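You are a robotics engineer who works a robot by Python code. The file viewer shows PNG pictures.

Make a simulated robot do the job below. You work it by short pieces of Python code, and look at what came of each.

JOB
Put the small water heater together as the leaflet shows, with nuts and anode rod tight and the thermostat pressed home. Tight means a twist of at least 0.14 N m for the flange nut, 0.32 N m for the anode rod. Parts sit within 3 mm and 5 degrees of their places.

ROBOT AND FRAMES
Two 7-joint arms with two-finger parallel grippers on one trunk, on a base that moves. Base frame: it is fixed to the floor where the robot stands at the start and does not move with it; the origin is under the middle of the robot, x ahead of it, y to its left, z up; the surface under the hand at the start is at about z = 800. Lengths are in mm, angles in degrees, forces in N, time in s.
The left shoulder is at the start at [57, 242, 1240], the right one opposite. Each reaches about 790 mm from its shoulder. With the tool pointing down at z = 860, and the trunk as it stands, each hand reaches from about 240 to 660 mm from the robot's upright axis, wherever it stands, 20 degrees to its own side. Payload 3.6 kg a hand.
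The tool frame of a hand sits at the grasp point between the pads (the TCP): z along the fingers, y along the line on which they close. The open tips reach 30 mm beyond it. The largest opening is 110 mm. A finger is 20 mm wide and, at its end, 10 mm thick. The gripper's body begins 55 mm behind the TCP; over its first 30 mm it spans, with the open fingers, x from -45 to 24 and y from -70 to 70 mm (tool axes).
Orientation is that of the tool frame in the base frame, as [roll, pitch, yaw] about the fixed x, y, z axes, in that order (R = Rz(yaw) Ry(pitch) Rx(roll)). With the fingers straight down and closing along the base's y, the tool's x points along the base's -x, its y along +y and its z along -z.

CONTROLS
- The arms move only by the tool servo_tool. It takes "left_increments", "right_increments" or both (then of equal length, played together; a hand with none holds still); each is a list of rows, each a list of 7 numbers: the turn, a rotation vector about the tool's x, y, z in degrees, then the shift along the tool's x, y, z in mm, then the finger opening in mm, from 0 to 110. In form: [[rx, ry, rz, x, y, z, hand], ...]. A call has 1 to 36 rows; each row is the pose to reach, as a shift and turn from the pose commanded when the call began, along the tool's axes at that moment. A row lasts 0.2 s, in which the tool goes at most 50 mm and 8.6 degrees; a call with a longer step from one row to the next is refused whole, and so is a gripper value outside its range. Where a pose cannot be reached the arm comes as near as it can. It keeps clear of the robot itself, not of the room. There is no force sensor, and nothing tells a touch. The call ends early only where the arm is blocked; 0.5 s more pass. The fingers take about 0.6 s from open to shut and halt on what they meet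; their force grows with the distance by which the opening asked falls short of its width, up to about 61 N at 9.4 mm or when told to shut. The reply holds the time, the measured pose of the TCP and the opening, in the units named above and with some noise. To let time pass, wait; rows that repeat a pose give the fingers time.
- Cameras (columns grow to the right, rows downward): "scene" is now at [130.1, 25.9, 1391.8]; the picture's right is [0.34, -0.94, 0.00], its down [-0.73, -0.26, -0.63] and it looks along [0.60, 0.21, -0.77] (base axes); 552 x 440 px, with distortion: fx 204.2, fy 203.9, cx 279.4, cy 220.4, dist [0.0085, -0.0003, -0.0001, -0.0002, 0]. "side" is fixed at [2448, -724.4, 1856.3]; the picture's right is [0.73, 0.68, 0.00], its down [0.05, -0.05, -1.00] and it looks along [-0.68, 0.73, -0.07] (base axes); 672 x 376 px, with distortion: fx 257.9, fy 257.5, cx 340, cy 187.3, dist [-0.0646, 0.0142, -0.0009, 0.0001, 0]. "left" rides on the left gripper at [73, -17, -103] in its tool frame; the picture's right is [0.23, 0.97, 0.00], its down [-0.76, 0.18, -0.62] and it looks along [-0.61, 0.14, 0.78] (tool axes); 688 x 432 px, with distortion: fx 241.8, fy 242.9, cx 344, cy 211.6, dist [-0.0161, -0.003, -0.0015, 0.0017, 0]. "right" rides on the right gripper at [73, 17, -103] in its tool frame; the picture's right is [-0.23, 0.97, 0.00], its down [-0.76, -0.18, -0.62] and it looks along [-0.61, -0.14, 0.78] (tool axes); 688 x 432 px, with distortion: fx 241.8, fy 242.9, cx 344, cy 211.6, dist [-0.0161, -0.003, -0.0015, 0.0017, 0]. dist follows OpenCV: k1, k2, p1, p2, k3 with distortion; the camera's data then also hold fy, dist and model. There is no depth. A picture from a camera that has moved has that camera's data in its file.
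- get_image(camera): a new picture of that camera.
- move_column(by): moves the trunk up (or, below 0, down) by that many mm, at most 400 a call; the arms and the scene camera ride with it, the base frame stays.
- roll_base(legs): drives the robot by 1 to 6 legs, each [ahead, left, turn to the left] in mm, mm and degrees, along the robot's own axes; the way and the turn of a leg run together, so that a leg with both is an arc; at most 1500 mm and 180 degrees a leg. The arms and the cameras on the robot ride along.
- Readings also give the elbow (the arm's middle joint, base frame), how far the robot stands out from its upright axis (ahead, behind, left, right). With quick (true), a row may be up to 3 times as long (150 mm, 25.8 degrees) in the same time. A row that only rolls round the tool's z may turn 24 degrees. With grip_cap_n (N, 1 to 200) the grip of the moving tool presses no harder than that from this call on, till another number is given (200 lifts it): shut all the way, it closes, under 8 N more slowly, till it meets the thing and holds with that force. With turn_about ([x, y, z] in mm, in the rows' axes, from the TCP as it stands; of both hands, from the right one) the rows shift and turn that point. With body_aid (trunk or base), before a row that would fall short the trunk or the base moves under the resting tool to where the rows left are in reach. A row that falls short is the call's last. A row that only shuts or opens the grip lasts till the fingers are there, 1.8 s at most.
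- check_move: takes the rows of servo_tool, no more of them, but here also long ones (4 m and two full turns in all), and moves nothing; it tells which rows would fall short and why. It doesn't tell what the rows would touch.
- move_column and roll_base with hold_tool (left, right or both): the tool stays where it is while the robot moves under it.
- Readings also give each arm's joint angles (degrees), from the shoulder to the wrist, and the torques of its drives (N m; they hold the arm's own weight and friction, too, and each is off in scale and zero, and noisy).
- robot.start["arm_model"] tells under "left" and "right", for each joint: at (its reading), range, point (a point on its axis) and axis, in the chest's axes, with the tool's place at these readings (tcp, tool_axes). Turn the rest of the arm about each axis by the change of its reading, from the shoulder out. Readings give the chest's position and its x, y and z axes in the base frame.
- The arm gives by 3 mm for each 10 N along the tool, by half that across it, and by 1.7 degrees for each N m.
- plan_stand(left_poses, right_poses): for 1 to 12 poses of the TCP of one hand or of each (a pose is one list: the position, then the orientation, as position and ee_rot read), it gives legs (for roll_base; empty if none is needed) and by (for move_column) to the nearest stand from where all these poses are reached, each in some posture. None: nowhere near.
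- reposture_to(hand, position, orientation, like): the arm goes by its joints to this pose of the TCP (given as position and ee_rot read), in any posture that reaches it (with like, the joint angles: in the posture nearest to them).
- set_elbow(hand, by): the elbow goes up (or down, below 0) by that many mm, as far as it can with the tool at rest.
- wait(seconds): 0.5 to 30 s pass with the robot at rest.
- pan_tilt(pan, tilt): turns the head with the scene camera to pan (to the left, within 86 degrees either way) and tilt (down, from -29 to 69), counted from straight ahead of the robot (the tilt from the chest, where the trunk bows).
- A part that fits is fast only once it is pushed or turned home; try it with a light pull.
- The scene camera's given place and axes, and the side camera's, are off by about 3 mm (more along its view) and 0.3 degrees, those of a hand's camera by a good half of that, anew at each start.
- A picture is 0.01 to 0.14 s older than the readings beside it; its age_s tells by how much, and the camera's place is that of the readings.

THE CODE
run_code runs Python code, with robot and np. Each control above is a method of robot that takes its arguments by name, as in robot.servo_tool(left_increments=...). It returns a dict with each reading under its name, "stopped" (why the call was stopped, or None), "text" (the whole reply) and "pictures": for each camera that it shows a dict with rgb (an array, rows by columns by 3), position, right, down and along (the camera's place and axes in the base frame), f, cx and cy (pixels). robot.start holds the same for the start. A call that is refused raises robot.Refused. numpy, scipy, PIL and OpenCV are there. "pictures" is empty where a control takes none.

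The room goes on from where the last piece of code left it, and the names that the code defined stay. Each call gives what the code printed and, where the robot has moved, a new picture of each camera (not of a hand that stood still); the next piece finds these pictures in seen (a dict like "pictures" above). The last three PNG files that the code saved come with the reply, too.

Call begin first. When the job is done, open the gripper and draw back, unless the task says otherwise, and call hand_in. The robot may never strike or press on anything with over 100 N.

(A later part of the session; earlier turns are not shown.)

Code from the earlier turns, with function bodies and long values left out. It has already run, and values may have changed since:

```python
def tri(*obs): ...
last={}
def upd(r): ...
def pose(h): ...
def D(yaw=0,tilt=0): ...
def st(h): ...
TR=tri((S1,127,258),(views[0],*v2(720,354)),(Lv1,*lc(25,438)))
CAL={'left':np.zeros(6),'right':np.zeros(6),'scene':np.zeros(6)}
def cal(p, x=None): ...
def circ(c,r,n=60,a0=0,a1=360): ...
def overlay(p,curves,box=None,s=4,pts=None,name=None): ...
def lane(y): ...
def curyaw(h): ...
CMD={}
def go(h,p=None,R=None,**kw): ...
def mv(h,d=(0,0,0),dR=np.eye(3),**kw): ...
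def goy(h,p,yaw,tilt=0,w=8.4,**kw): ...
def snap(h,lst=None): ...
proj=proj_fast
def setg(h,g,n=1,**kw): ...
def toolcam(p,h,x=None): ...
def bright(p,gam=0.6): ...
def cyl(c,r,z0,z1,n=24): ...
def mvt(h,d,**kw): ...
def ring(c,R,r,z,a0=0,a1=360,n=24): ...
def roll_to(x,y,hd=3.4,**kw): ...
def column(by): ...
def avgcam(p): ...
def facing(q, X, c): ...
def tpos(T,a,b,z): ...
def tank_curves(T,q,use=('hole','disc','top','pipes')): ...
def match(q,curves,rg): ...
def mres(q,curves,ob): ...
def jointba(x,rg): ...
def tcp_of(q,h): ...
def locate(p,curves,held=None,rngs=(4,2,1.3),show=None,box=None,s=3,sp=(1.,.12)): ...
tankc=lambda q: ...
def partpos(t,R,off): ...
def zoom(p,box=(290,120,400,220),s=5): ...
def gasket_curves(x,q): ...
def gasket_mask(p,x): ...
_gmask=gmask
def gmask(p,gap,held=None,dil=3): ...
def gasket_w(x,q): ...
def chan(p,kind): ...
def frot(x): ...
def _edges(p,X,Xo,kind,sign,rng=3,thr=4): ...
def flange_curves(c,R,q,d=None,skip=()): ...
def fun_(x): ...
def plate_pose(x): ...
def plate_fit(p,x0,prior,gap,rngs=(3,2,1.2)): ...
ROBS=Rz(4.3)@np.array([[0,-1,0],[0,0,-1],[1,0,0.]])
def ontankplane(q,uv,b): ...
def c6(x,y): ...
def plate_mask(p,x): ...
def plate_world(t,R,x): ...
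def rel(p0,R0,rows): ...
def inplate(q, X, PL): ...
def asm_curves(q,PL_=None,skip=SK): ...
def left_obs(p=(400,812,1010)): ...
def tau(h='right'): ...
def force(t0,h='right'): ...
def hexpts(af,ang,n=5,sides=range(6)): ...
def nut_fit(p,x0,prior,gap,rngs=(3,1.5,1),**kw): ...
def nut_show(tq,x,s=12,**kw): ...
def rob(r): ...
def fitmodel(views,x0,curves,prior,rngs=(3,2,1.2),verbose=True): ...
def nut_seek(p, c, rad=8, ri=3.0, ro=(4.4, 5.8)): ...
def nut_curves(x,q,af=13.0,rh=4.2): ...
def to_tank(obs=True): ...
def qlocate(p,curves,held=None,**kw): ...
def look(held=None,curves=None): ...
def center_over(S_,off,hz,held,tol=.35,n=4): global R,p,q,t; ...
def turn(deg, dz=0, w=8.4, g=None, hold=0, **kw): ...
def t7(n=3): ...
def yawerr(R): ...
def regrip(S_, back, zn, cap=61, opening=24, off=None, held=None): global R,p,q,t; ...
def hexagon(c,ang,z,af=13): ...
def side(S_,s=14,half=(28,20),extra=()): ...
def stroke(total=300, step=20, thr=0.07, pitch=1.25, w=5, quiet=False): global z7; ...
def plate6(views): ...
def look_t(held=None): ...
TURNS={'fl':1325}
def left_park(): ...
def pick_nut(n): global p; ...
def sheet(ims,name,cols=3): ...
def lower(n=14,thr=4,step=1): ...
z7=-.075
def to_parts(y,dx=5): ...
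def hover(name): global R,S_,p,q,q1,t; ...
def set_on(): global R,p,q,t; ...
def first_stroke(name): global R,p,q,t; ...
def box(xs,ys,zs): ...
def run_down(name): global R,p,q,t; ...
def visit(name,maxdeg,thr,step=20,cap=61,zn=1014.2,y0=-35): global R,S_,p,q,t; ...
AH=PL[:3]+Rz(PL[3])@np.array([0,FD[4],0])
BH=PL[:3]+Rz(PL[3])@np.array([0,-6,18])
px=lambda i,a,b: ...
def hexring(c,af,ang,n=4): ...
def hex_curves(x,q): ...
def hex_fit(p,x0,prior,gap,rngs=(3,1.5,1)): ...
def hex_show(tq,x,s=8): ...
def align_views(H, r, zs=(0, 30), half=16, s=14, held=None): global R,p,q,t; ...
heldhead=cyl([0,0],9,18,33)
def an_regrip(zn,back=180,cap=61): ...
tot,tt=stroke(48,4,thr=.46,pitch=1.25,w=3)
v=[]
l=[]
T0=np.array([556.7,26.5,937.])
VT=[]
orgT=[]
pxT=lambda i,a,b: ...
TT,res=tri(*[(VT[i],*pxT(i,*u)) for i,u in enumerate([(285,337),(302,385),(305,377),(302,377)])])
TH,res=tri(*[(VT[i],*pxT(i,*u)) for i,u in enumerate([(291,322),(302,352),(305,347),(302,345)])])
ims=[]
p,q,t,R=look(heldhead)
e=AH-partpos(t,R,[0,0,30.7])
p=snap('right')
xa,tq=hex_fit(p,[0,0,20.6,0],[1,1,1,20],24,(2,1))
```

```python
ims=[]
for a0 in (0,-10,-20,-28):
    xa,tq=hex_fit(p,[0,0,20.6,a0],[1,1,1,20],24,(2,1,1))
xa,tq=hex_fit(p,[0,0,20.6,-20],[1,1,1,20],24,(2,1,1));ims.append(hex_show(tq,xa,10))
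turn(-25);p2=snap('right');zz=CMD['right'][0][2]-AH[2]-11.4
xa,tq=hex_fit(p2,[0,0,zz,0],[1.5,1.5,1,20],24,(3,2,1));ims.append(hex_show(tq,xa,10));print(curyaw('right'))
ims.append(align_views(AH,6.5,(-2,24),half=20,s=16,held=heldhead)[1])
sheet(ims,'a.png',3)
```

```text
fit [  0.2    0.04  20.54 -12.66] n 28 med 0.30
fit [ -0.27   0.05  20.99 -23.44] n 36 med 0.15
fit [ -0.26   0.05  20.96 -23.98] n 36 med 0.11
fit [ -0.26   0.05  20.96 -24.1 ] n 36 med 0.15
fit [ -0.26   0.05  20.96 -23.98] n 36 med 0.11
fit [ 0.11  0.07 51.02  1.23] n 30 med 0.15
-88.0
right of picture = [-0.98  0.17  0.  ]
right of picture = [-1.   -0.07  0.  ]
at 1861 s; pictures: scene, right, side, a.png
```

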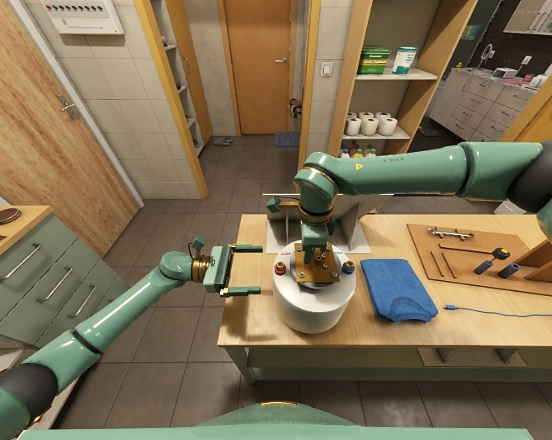

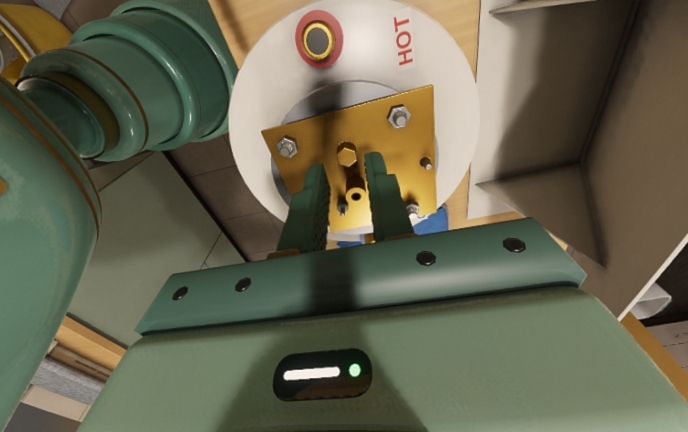

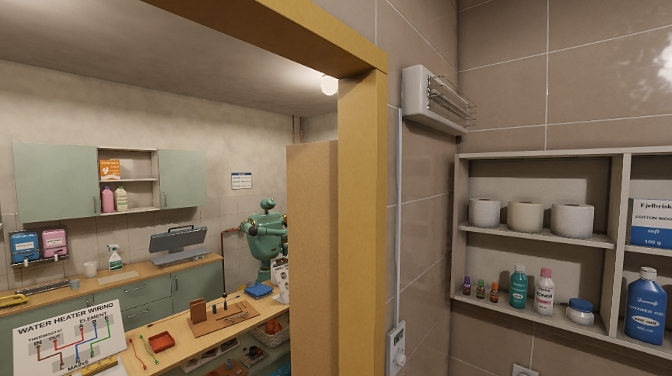

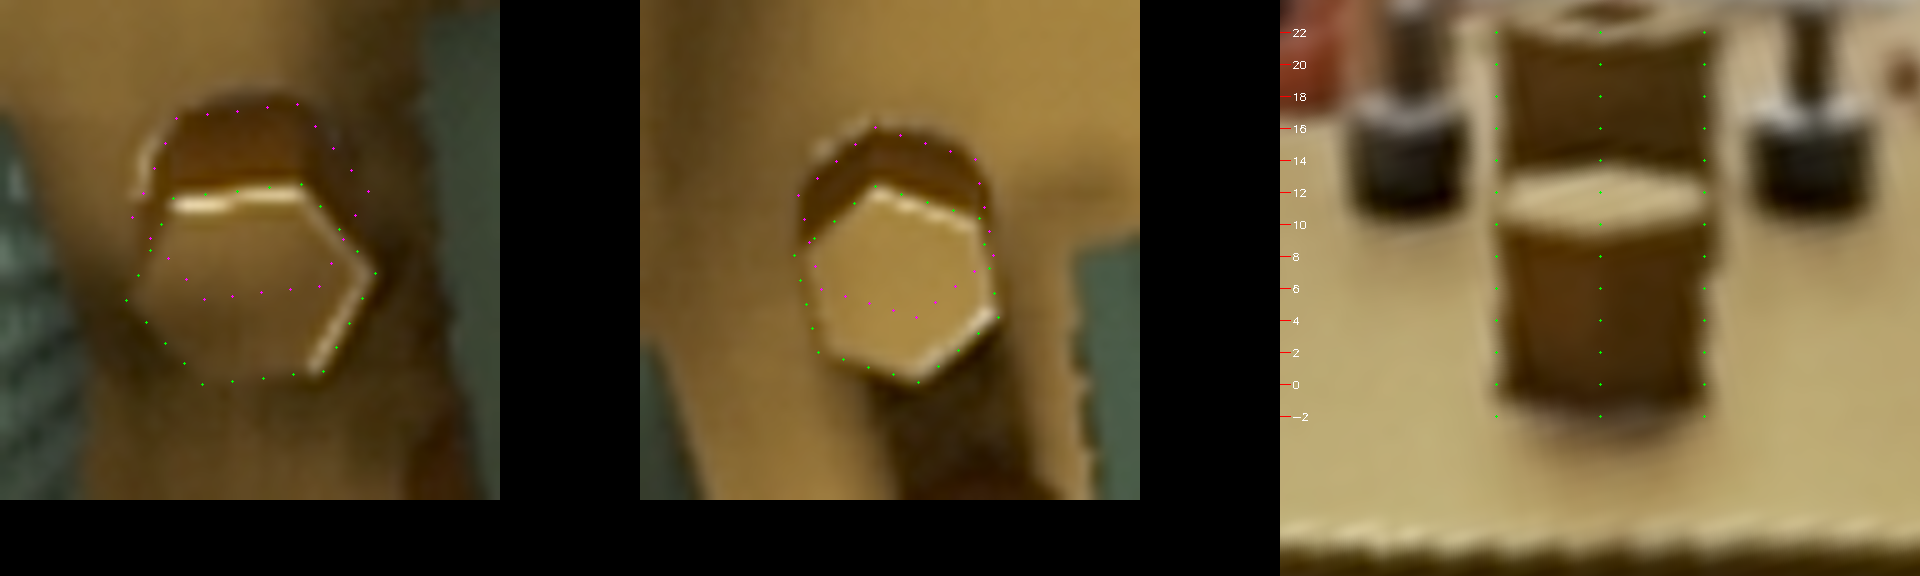

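```python
mv('right',(0,0,40),v=15);goy('right',None,-177)
to_parts(190);setg('right',56,2)
goy('right',[TT[0],TT[1],1005],-180);go('right',[TT[0],TT[1],975],v=8)
def th_curves(x,q):
    # x: centre of the button's top in the tool frame (z down the fingers)
    c=np.array(x[:3]);I=np.eye(3)
    return [(*ring(c,I,8,0,100,260,12),'rgb',0,4),(*ring(c,I,TR,8,100,260,20),'rgb',0,4),(*ring(c,I,TR,TB,-70,70,16),'rgb',0,4)]
TR=17.6;TB=27.5
def th_fit(p,x0,prior,gap,rngs=(4,2,1)):
    tq=toolcam(p,'right');tq['mask']=_gmask(p,gap,dil=0);x=fitmodel([tq],x0,th_curves,np.array(prior),rngs)
    u=np.round(proj(tq,x[:3]+[0,0,14])).astype(int)
    return x,overlay(bright(tq,.7),[c[0] for c in th_curves(x,tq)],(u[0]-45,u[1]-55,u[0]+45,u[1]+45),6)
p=snap('right');xt,im1=th_fit(p,[0,0,975-TT[2]],[2,2,.5],56)
mvt('right',(xt[0],xt[1],975-TT[2]-4),v=5,free=False)
p=snap('right');xt,im2=th_fit(p,[0,0,4],[2,2,.5],56);st('right')
ps=snap('scene');u=np.round(proj(ps,TT-[0,0,30])).astype(int)
sheet([im1,im2,zoom(ps,(u[0]-30,u[1]-35,u[0]+30,u[1]+35),8)],'a.png',3)
```

```text
left elbow [153.0, 1230.4, 1212.4]
base [ 56.6 198.5   3. ] None [524.0, 316.0, 583.0, 527.0]
chest [107.8, 201.4, 1190.4] None
right [ 491.8    1.8 1035.8] [179.9   0.2   3.1] gap 24.0 q [ 101.4   52.9  -86.4  119.1 -123.8  116.    28.1] stop None
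left [ 441.5  364.4 1204.9] [ 57.  -89.9  37.1] gap 109.4 q [ 45.8  57.8 -21.7 123.9 -56.1  58.3 -64.7] stop None
left elbow [227.1, 708.9, 1065.7]
fit [ 1.7  -0.96 37.66] n 40 med 0.21
fit [-0.15  0.51  4.18] n 27 med 0.18
right [557.2  28.4 939.9] [-180.    -0.2   -0.2] gap 56.0 q [  90.1   42.6  -89.5  101.7 -129.8  104.2   30.1] stop None
at 1884 s; pictures: scene, right, left, side, a.png
```

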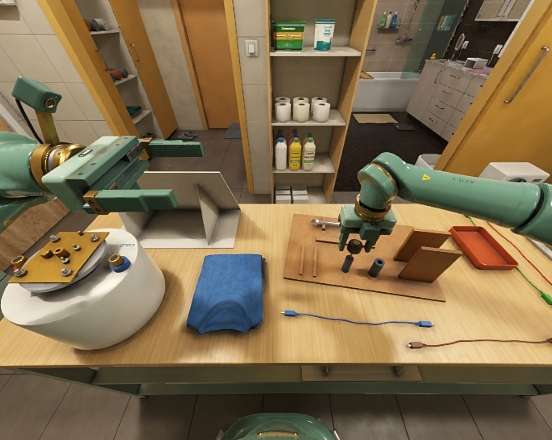

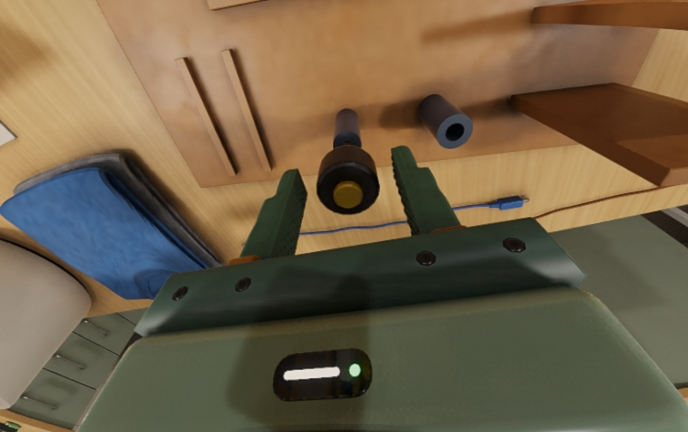

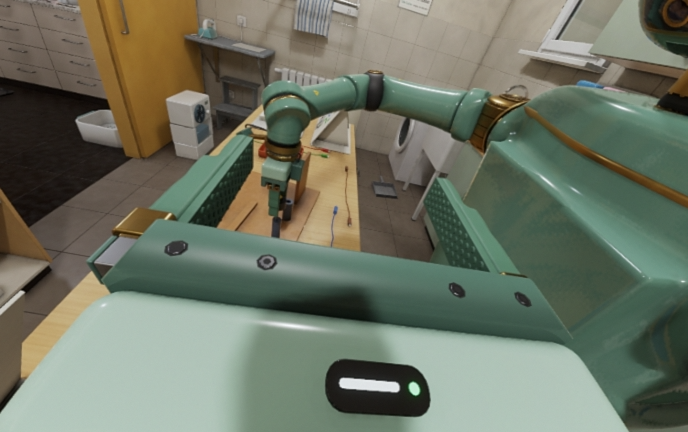

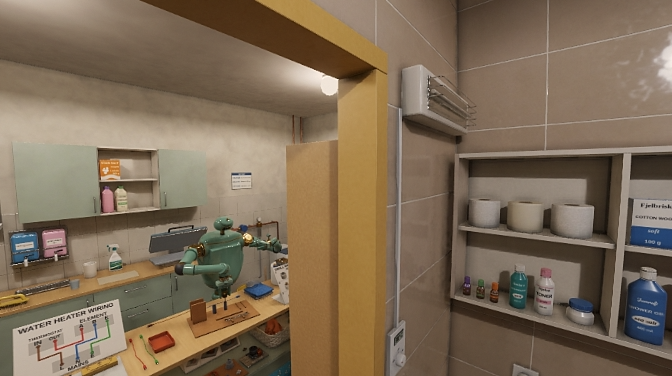

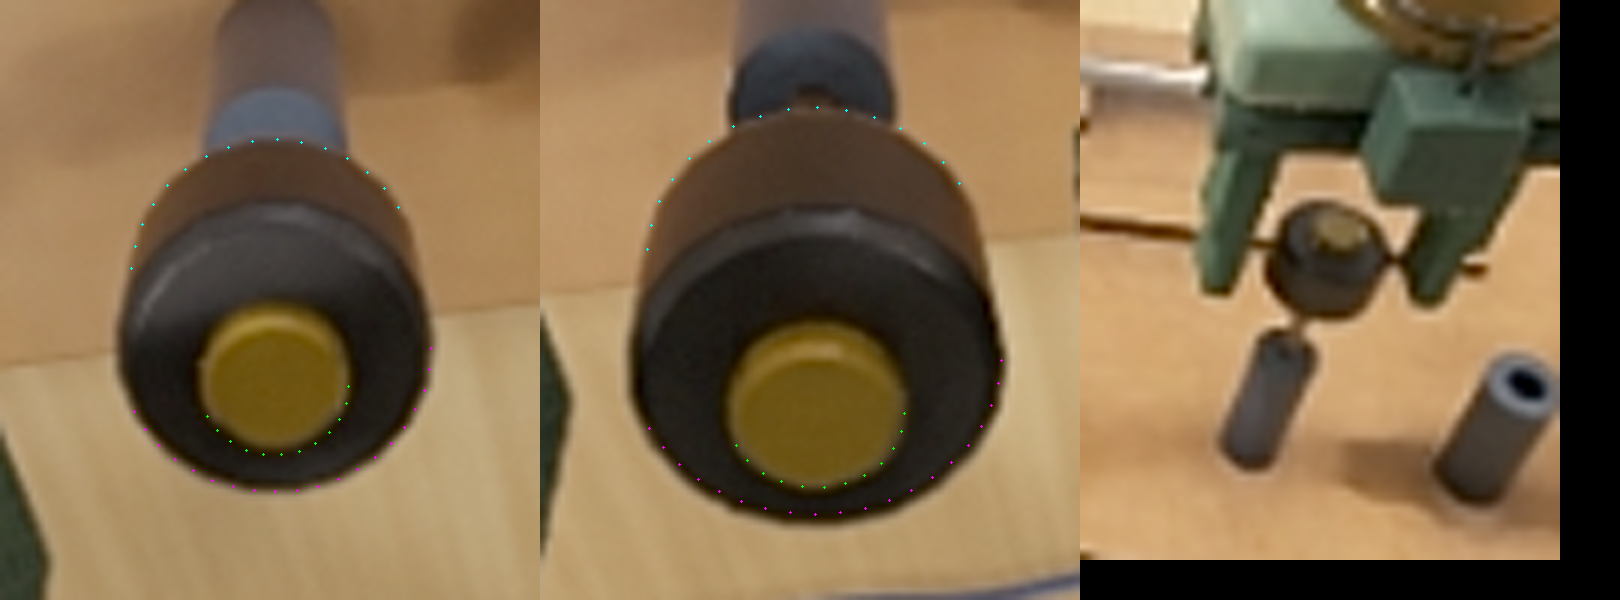

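```python
mvt('right',(0,.4,0),free=False);t0=tau()
setg('right',0,5,grip_cap_n=45);print('gap',last['right_finger_gap'],force(t0))
mv('right',(0,0,6),v=3,free=False);print(force(t0));mv('right',(0,0,30),v=6,free=False);print(force(t0));mv('right',(0,0,45),v=8,free=False);st('right')
ps=snap('scene');pl=snap('left');p=snap('right')
xt,im=th_fit(p,[0,0,4],[2,2,.5],34,(2,1))
t_,R_=pose('right');ims=[zoom(p,(305,90,390,225),5)]
for c in (ps,pl):
    u=np.round(proj(c,t_-[0,0,90])).astype(int);ims.append(zoom(c,(u[0]-35,u[1]-55,u[0]+35,u[1]+55),6))
sheet(ims,'a.png',3)
```

```text
gap 34.5 [-0.46 -0.67  0.67]
[ 0.42  0.17 -2.15]
[-0.12 -0.41 -0.88]
right [ 556.3   26.7 1021.6] [-180.    -0.1   -0.2] gap 34.5 q [ 100.1   43.2  -88.1  102.9 -125.4  113.4   25.9] stop None
fit [-0.99 -0.24  4.21] n 26 med 0.19
at 1892 s; pictures: scene, right, side, a.png
```

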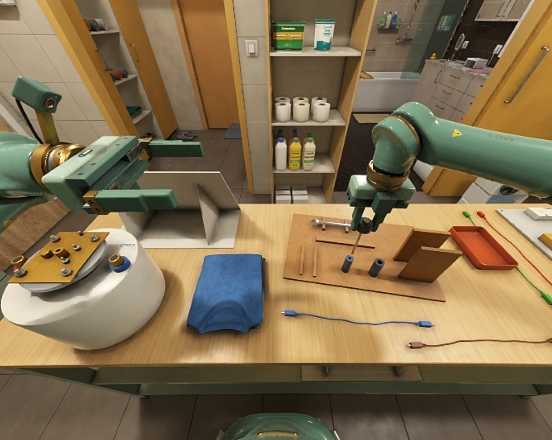

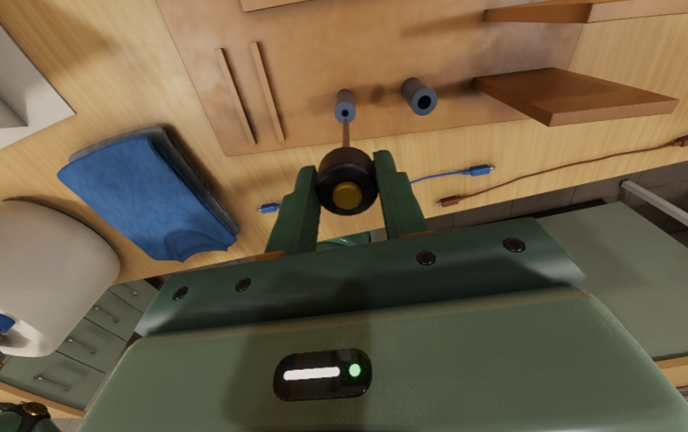

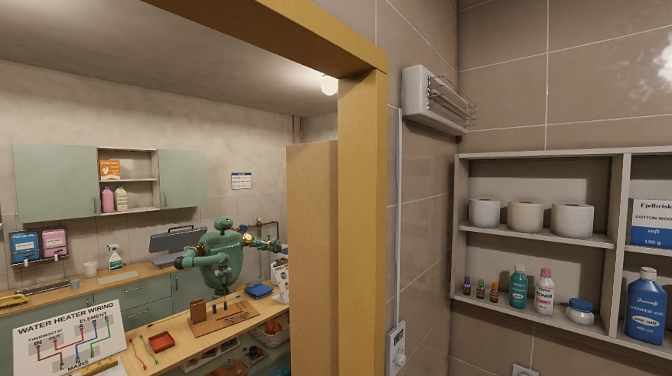

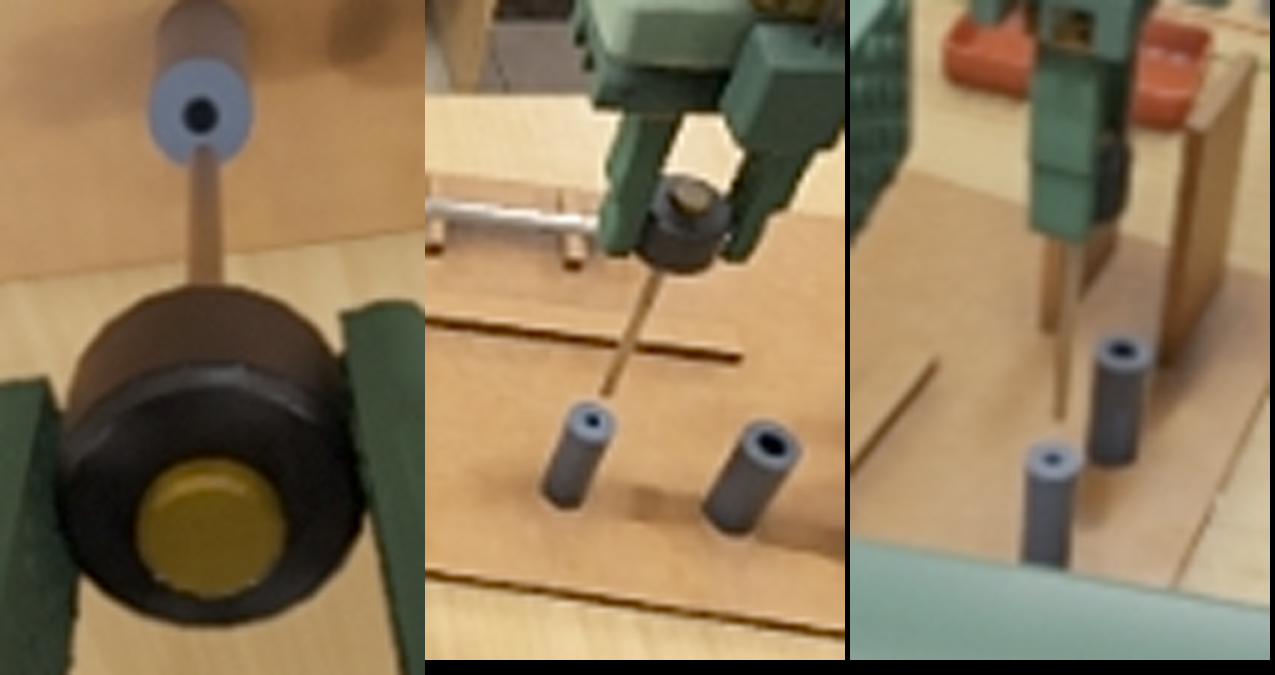

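```python
mv('right',(0,0,1100-CMD['right'][0][2]),v=15)
go('right',[500,CMD['right'][0][1],1100],D(-180),v=20)
column(1310-last['chest position'][2])
assert pose('left')[0][2]>1200 and pose('right')[0][2]>1200
roll_to(lane(720)-8,715)
go('left',[390,860,1150],ROBS,v=25);left_obs()
heldth=np.vstack([cyl([0,0],19,2,33),cyl([0,0],4,33,134)])
goy('right',[BH[0],BH[1],1205],-177,v=15)
go('right',[BH[0]+1,BH[1],1174],v=8);st('right')
ims=align_views(BH,2.5,(-6,40),half=12,s=14,held=heldth);print(partpos(t,R,[-.8,0,131.5])-BH)
sheet(ims+[zoom(p,(325,95,370,150),14)],'a.png',3)
```

```text
chest [78.3, 200.4, 1307.9] None
base [ -0.1 721.6   3.8] None [533.0, 316.0, 559.0, 503.0]
right [ 427.8  637.2 1173.8] [-180.     0.     3.1] gap 34.5 q [ 100.4   31.7  -88.2  107.3 -120.5  114.3   38.8] stop None
right of picture = [ 0.16  0.99 -0.  ]
right of picture = [-1.   -0.07  0.  ]
[-1.3   0.68 11.09]
at 1909 s; pictures: scene, right, left, side, a.png
```

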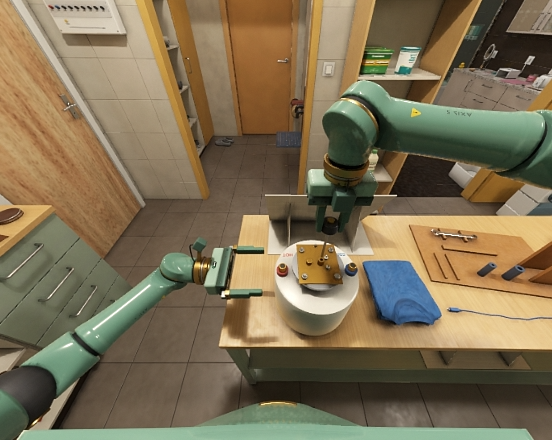

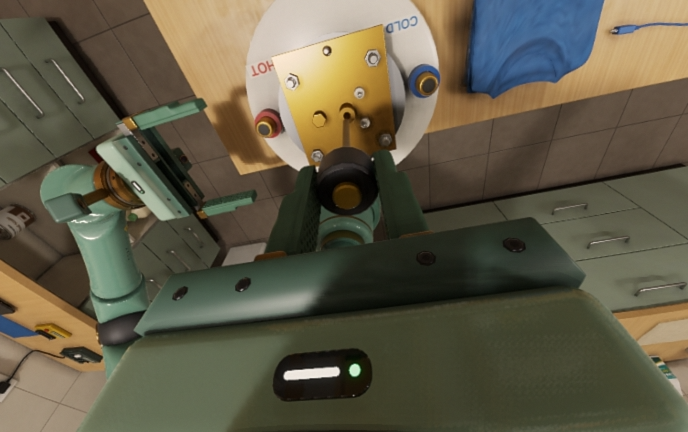

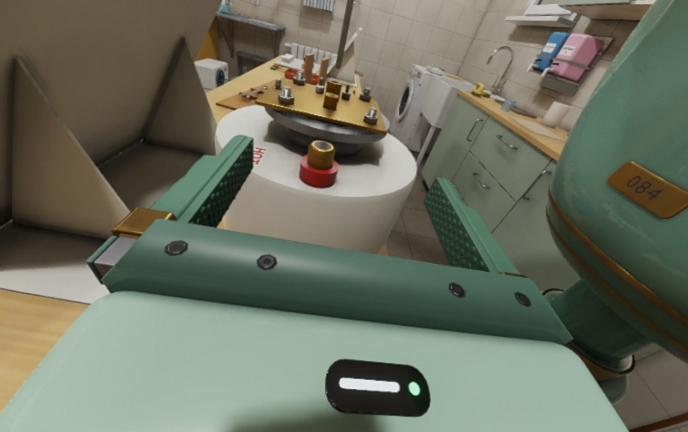

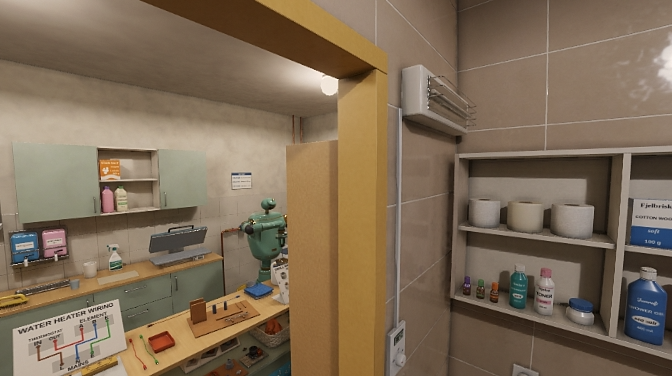

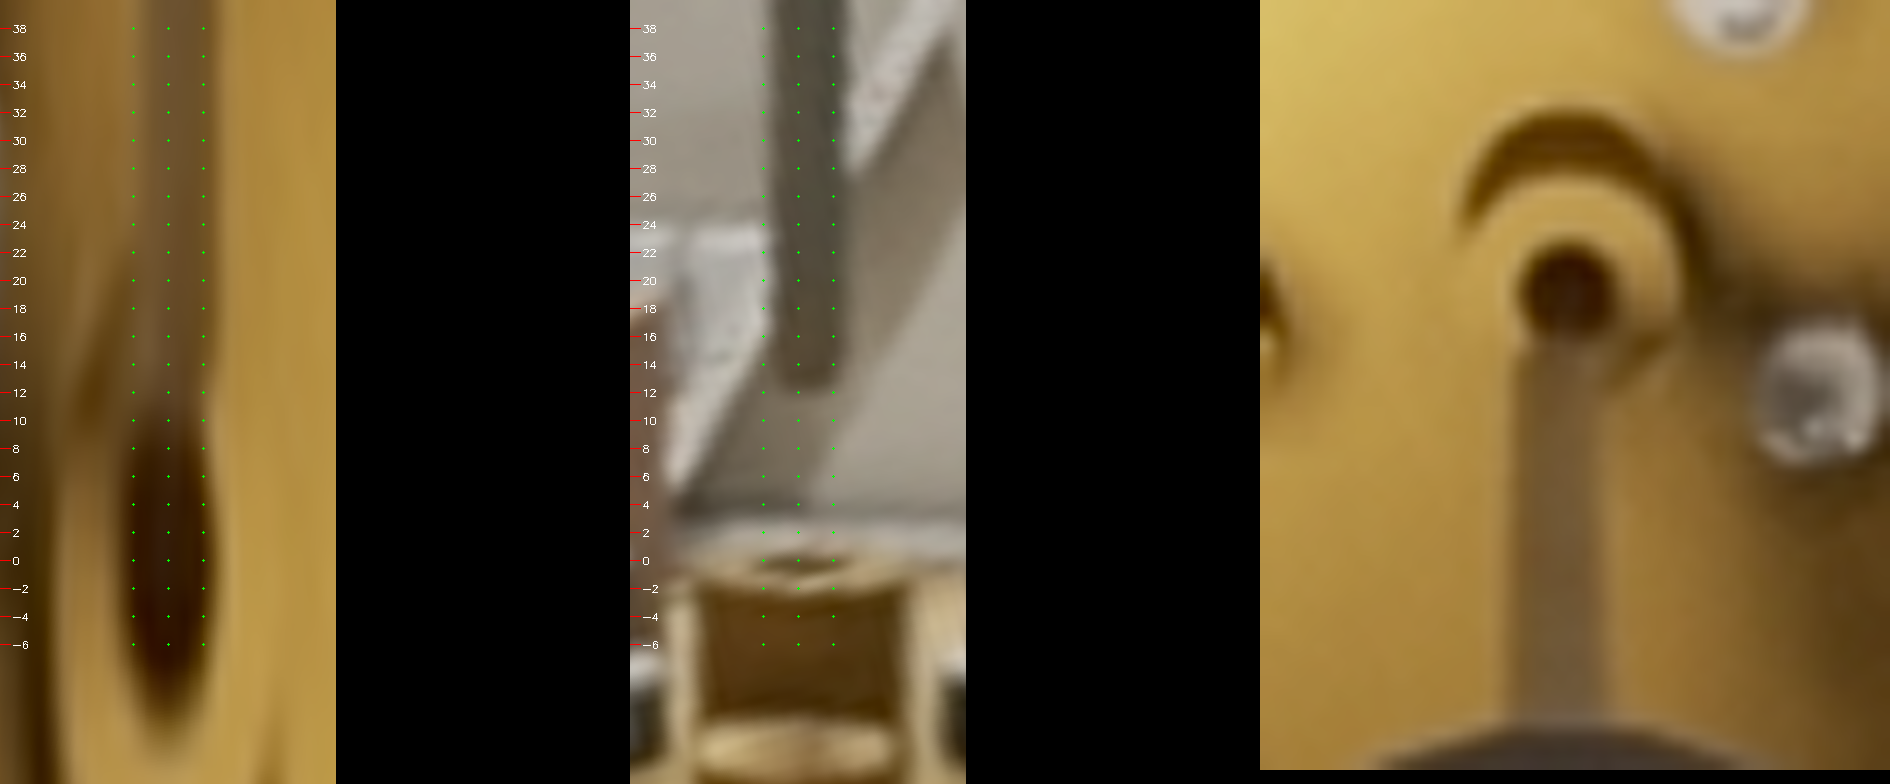

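```python
mv('right',(.6,-.5,-9),v=3,free=False)
ims=align_views(BH,2.5,(-6,30),half=12,s=14,held=heldth);print(partpos(t,R,[-.2,0,131])-BH)
sheet(ims+[zoom(p,(325,100,370,140),12)],'a.png',3)
```

```text
right of picture = [ 0.17  0.99 -0.  ]
right of picture = [-1.   -0.07  0.  ]
[0.32 0.13 3.03]
at 1911 s; pictures: scene, right, side, a.png
```

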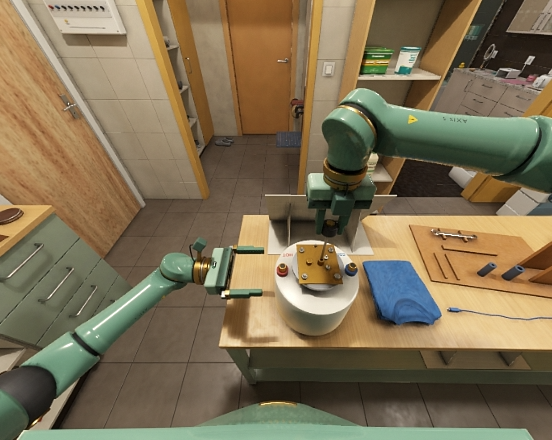

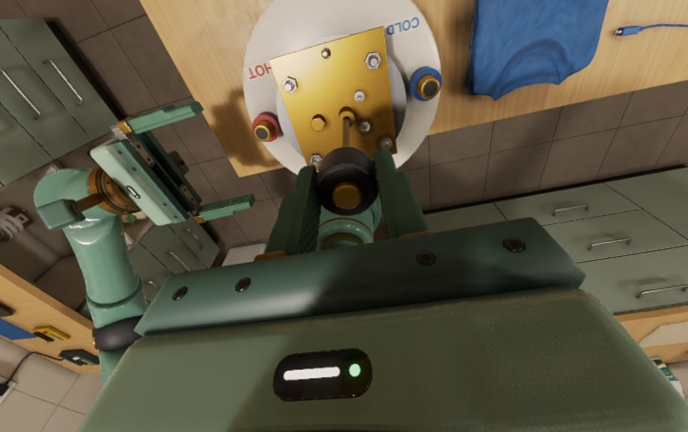

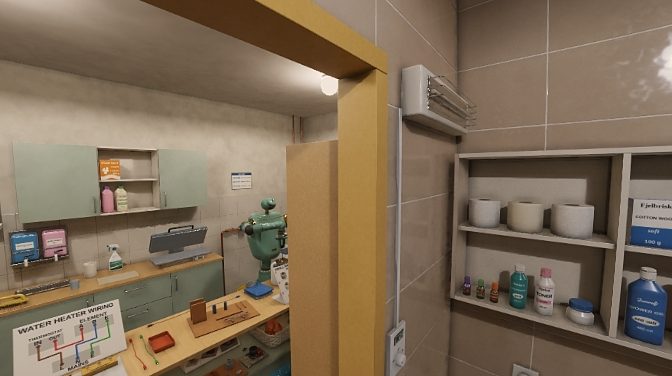

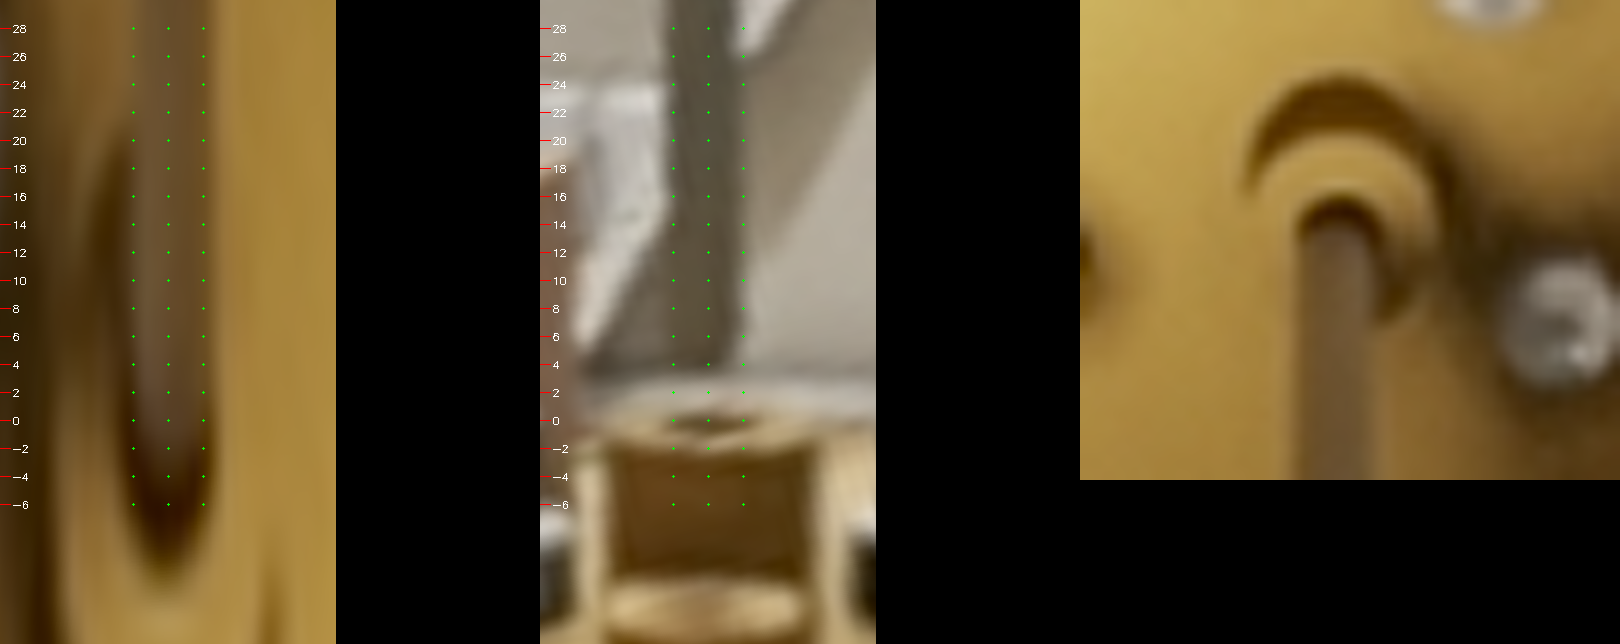

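```python
mv('right',(-.3,-.1,0),free=False)
F=lower(7,3.5,1.5)
if F[2]<3.5:
  for k in range(5):
    p,q,t,R=look(heldth);d=t[2]-BH[2];e=BH-partpos(t,R,[-.2,0,d]);print('off',-e[:2],'head',partpos(t,R,[-.2,0,31.7])-BH)
    mv('right',np.r_[e[:2]*.5,0],v=3,free=False)
    F=lower(4,4,3.7)
    if F[2]>4: break
ims=align_views(BH,2.5,(-6,44),half=24,s=10,held=heldth);print(partpos(t,R,[-.2,0,31.7])-BH)
xt,im=th_fit(p,[-.9,0,4.2],[1,1,1],34,(2,1))
sheet([ims[1],im],'a.png',2)
```

```text
1162.9 -0.2 -0.3 -0.1
   1161.4 0.2 -1.3 -0.0
   1159.9 -0.0 -0.1 -0.0
   1158.4 0.3 -1.0 -0.7
   1156.9 0.3 -1.2 0.1
   1155.4 0.0 0.1 -0.2
   1153.9 0.3 -1.6 -0.4
off [-0.4  -0.06] head [-0.42 -0.25 91.19]
   1149.7 -0.3 0.2 -1.0
   1146.0 0.0 -0.5 -0.5
   1142.3 -0.1 -0.5 -1.0
   1138.6 -0.4 -0.3 -0.8
off [0.42 0.41] head [ 0.65  0.43 76.14]
   1134.4 -0.3 -1.4 0.0
   1130.7 -0.1 -0.3 0.1
   1127.0 -0.8 -2.6 -0.2
   1123.3 -0.5 -1.3 -0.0
off [0.43 0.32] head [ 0.56  0.42 61.03]
   1119.1 0.4 0.9 0.2
   1115.4 0.4 1.2 0.6
   1111.7 -0.6 1.6 0.6
   1108.0 -0.2 0.9 -0.3
off [-0.03  0.38] head [-0.02  0.34 46.53]
   1103.8 0.1 -1.0 -0.2
   1100.1 0.3 -1.3 0.3
   1096.4 0.2 0.3 -0.0
   1092.7 0.2 -0.7 -0.6
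off [0.19 0.27] head [ 0.2   0.25 30.75]
   1088.5 -0.2 0.2 0.4
   1084.8 -0.1 -0.8 0.2
   1081.1 0.0 0.5 0.2
   1077.4 -0.0 -0.8 0.5
right of picture = [ 0.16  0.99 -0.  ]
right of picture = [-1.   -0.07  0.  ]
[ 0.21  0.28 14.51]
fit [-0.43 -0.08  3.76] n 25 med 0.23
at 1934 s; pictures: scene, right, side, a.png
```

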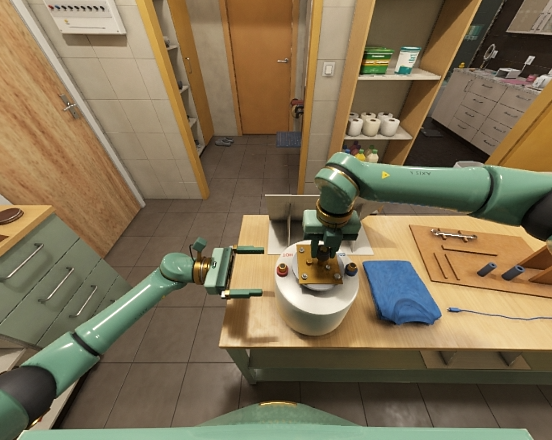

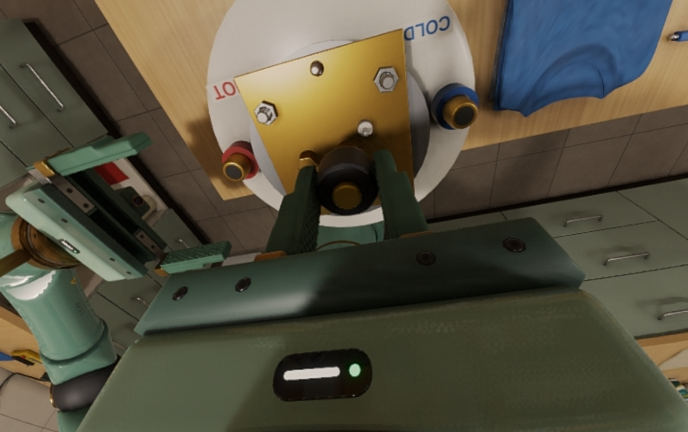

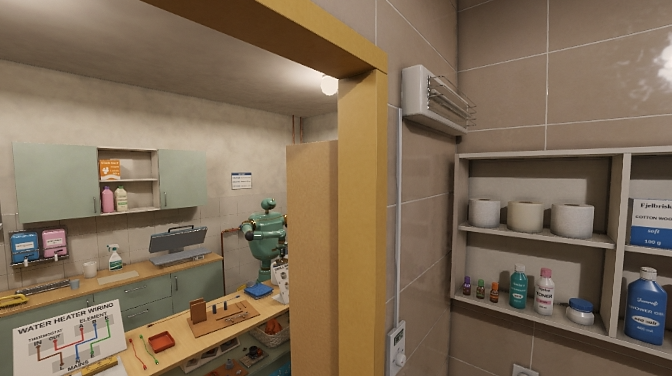

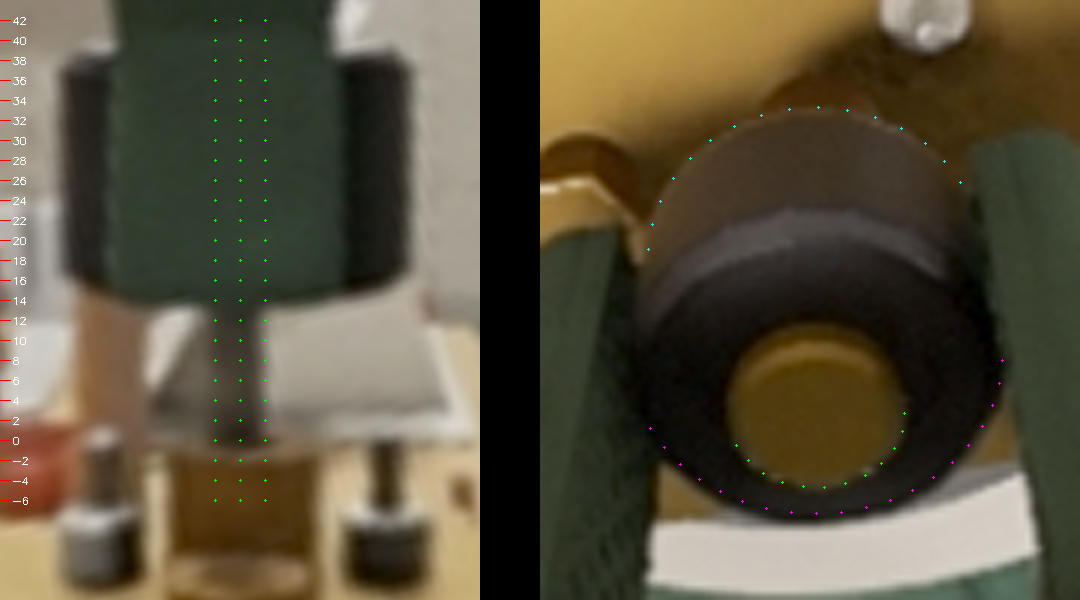

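```python
setg('right',0,3,grip_cap_n=200);print(last['right_finger_gap'])
mv('right',(-.3,-.2,-1),free=False);t0=tau();LOG=[]
def press(n,fmax,step=1):
    global p,q,t,R
    for i in range(n):
        mv('right',(0,0,-step),free=False);F=force(t0);p,q,t,R=look(heldth);h=(partpos(t,R,[-.2,0,31.2])-BH)[2]
        LOG.append((CMD['right'][0][2],h,F[2]));print('%.1f  meas %.1f  head %.1f  F'%(CMD['right'][0][2],last['right_position'][2],h),np.round(F,1))
        if F[2]>fmax: break
press(24,18)
ims=align_views(BH,2.5,(-6,34),half=24,s=12,held=heldth)
xt,im=th_fit(p,[-.5,0,3.8],[1,1,1],34,(2,1))
sheet([ims[1],im],'a.png',2)
```

```text
34.2
1075.4  meas 1074.9  head 14.3  F [ 0.3  1.5 -0.7]
1074.4  meas 1074.9  head 13.6  F [ 0.5  1.4 -0.7]
1073.4  meas 1074.6  head 12.8  F [0.3 0.2 0.1]
1072.4  meas 1072.7  head 12.0  F [ 0.1  0.  -0. ]
1071.4  meas 1071.2  head 10.4  F [-0.1  1.4 -0.4]
1070.4  meas 1070.0  head 9.2  F [ 0.   1.5 -0.1]
1069.4  meas 1070.1  head 9.3  F [ 0.3  0.7 -0.9]
1068.4  meas 1069.4  head 7.6  F [ 0.  -0.  -0.2]
1067.4  meas 1067.8  head 6.4  F [-0.   0.1  0.4]
1066.4  meas 1067.8  head 5.8  F [0.1 0.  0.3]
1065.4  meas 1065.5  head 4.2  F [ 0.3  0.  -0.5]
1064.4  meas 1064.9  head 3.5  F [-0.  -0.1  0.1]
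1063.4  meas 1064.2  head 2.4  F [ 0.8  2.1 -0.5]
1062.4  meas 1064.0  head 1.8  F [ 0.2  0.1 -0. ]
1061.4  meas 1061.6  head 0.2  F [ 0.   0.6 -0.3]
1060.4  meas 1060.1  head -0.7  F [-0.3  2.2 -0.8]
1059.4  meas 1060.1  head -0.7  F [-1.2  0.5  0.9]
1058.4  meas 1060.1  head -0.7  F [-1.6 -0.6  4.7]
1057.4  meas 1060.1  head -0.7  F [-1.5  1.6  8.4]
1056.4  meas 1060.1  head -0.7  F [-2.1  1.  11.1]
1055.4  meas 1060.1  head -0.7  F [-1.4 -0.3 11.6]
1054.4  meas 1060.1  head -0.7  F [-2.1 -2.1 15.7]
1053.4  meas 1060.1  head -0.7  F [-1.5 -1.1 14. ]
1052.4  meas 1060.1  head -0.7  F [ 1.1  2.2 15.8]
right of picture = [ 0.16  0.99 -0.  ]
right of picture = [-1.   -0.07  0.  ]
fit [-0.31 -0.05  3.28] n 31 med 0.23
at 1960 s; pictures: scene, right, left, side, a.png
```

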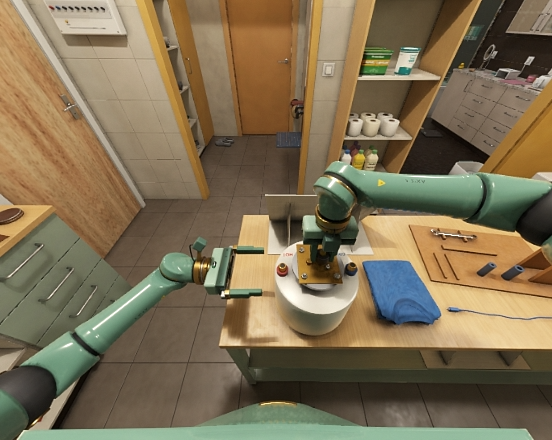

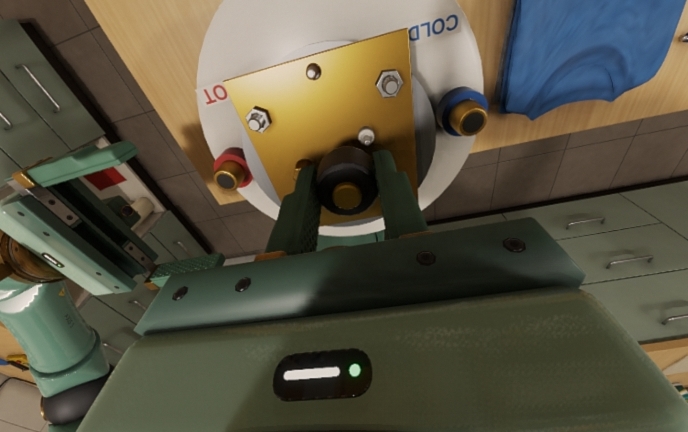

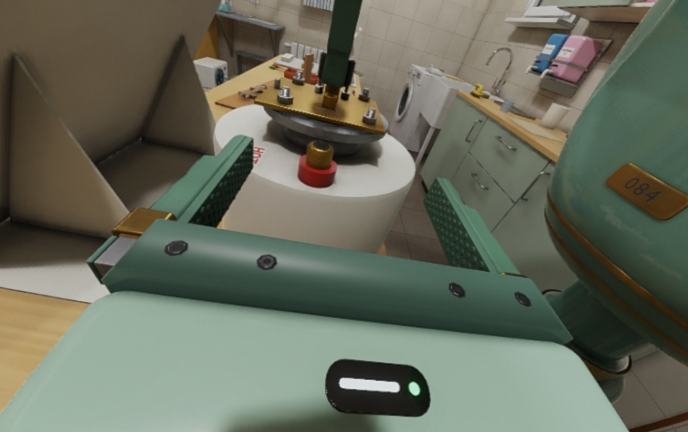

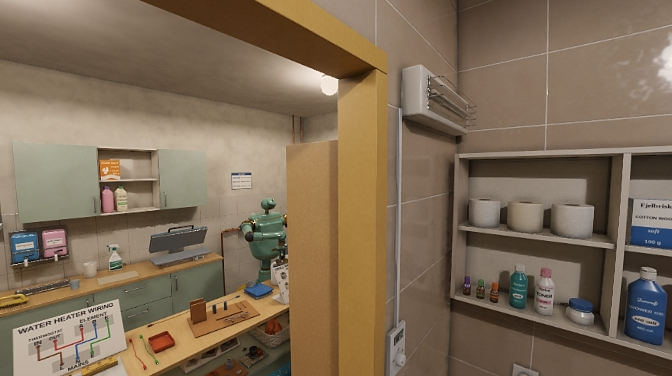

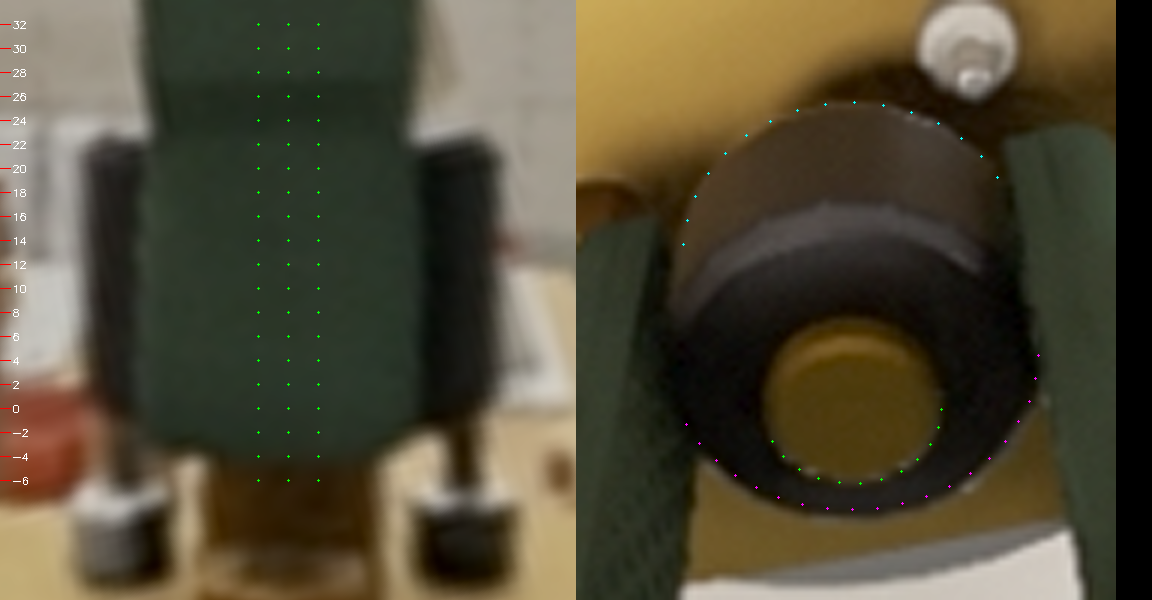

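```python
mv('right',(0,0,6),v=3,free=False)
press(5,99,-1)
```

```text
1059.4  meas 1060.1  head -0.6  F [-0.4  1.5  0.5]
1060.4  meas 1060.1  head -0.7  F [-0.3  1.5 -1.6]
1061.4  meas 1060.1  head -0.7  F [-0.2  2.1 -4.2]
1062.4  meas 1060.1  head -0.7  F [-0.5  2.1 -6.9]
1063.4  meas 1060.1  head -0.7  F [ -1.    2.5 -10. ]
at 1964 s; pictures: scene, left, side
```

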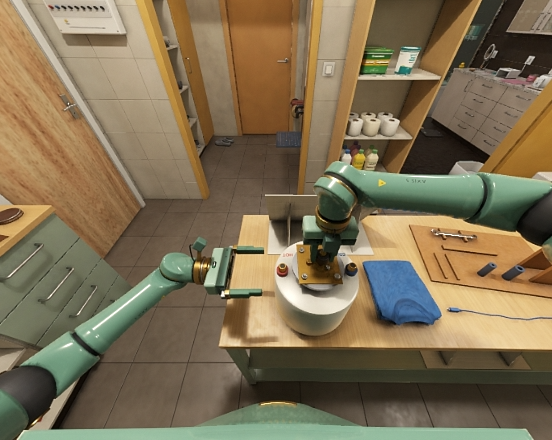

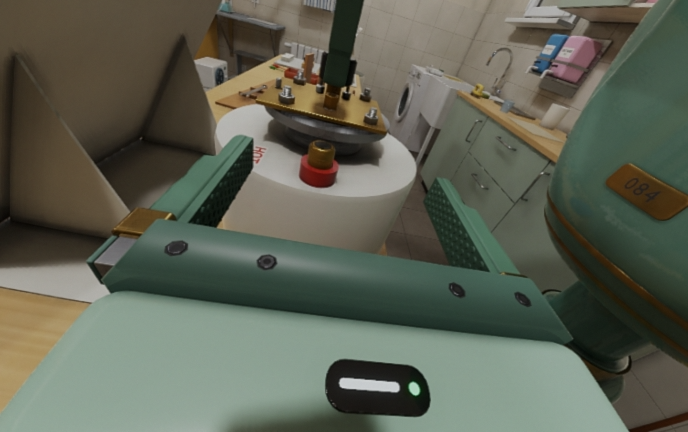

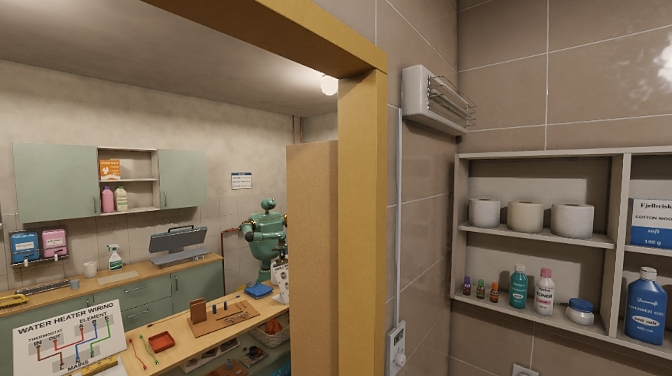

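```python
mv('right',(0,0,-8),v=3,free=False);print(force(t0),last['right_position']);mv('right',(0,0,4),v=3,free=False)
setg('right',60,3);mv('right',(0,0,45),v=8,free=False);mv('right',(0,0,40),v=15)
ims=align_views(BH,2.5,(-20,34),half=40,s=9,held=None)[1:]
go('right',[BH[0]-40,BH[1]+5,1150],v=15);p,q,t,R=look_t(None)
pl=snap('left');ql,_,_=qlocate(pl,lambda q:asm_curves(q)[5:]);plate6([q,ql])
u=np.round(proj(q,BH)).astype(int);ims.append(zoom(p,(u[0]-130,max(u[1]-100,0),u[0]+130,u[1]+100),3))
ims.append(zoom(pl,(205,20,425,200),4))
sheet(ims,'a.png',2)
```

```text
[-2.65 -1.65  9.41] [428.1, 637.0, 1060.1]
right of picture = [ 0.16  0.99 -0.  ]
right of picture = [-1.   -0.07  0.  ]
plate minus model [ 0.72  0.02  0.39 -0.03 -0.57  1.47]
at 1973 s; pictures: scene, right, side, a.png
```

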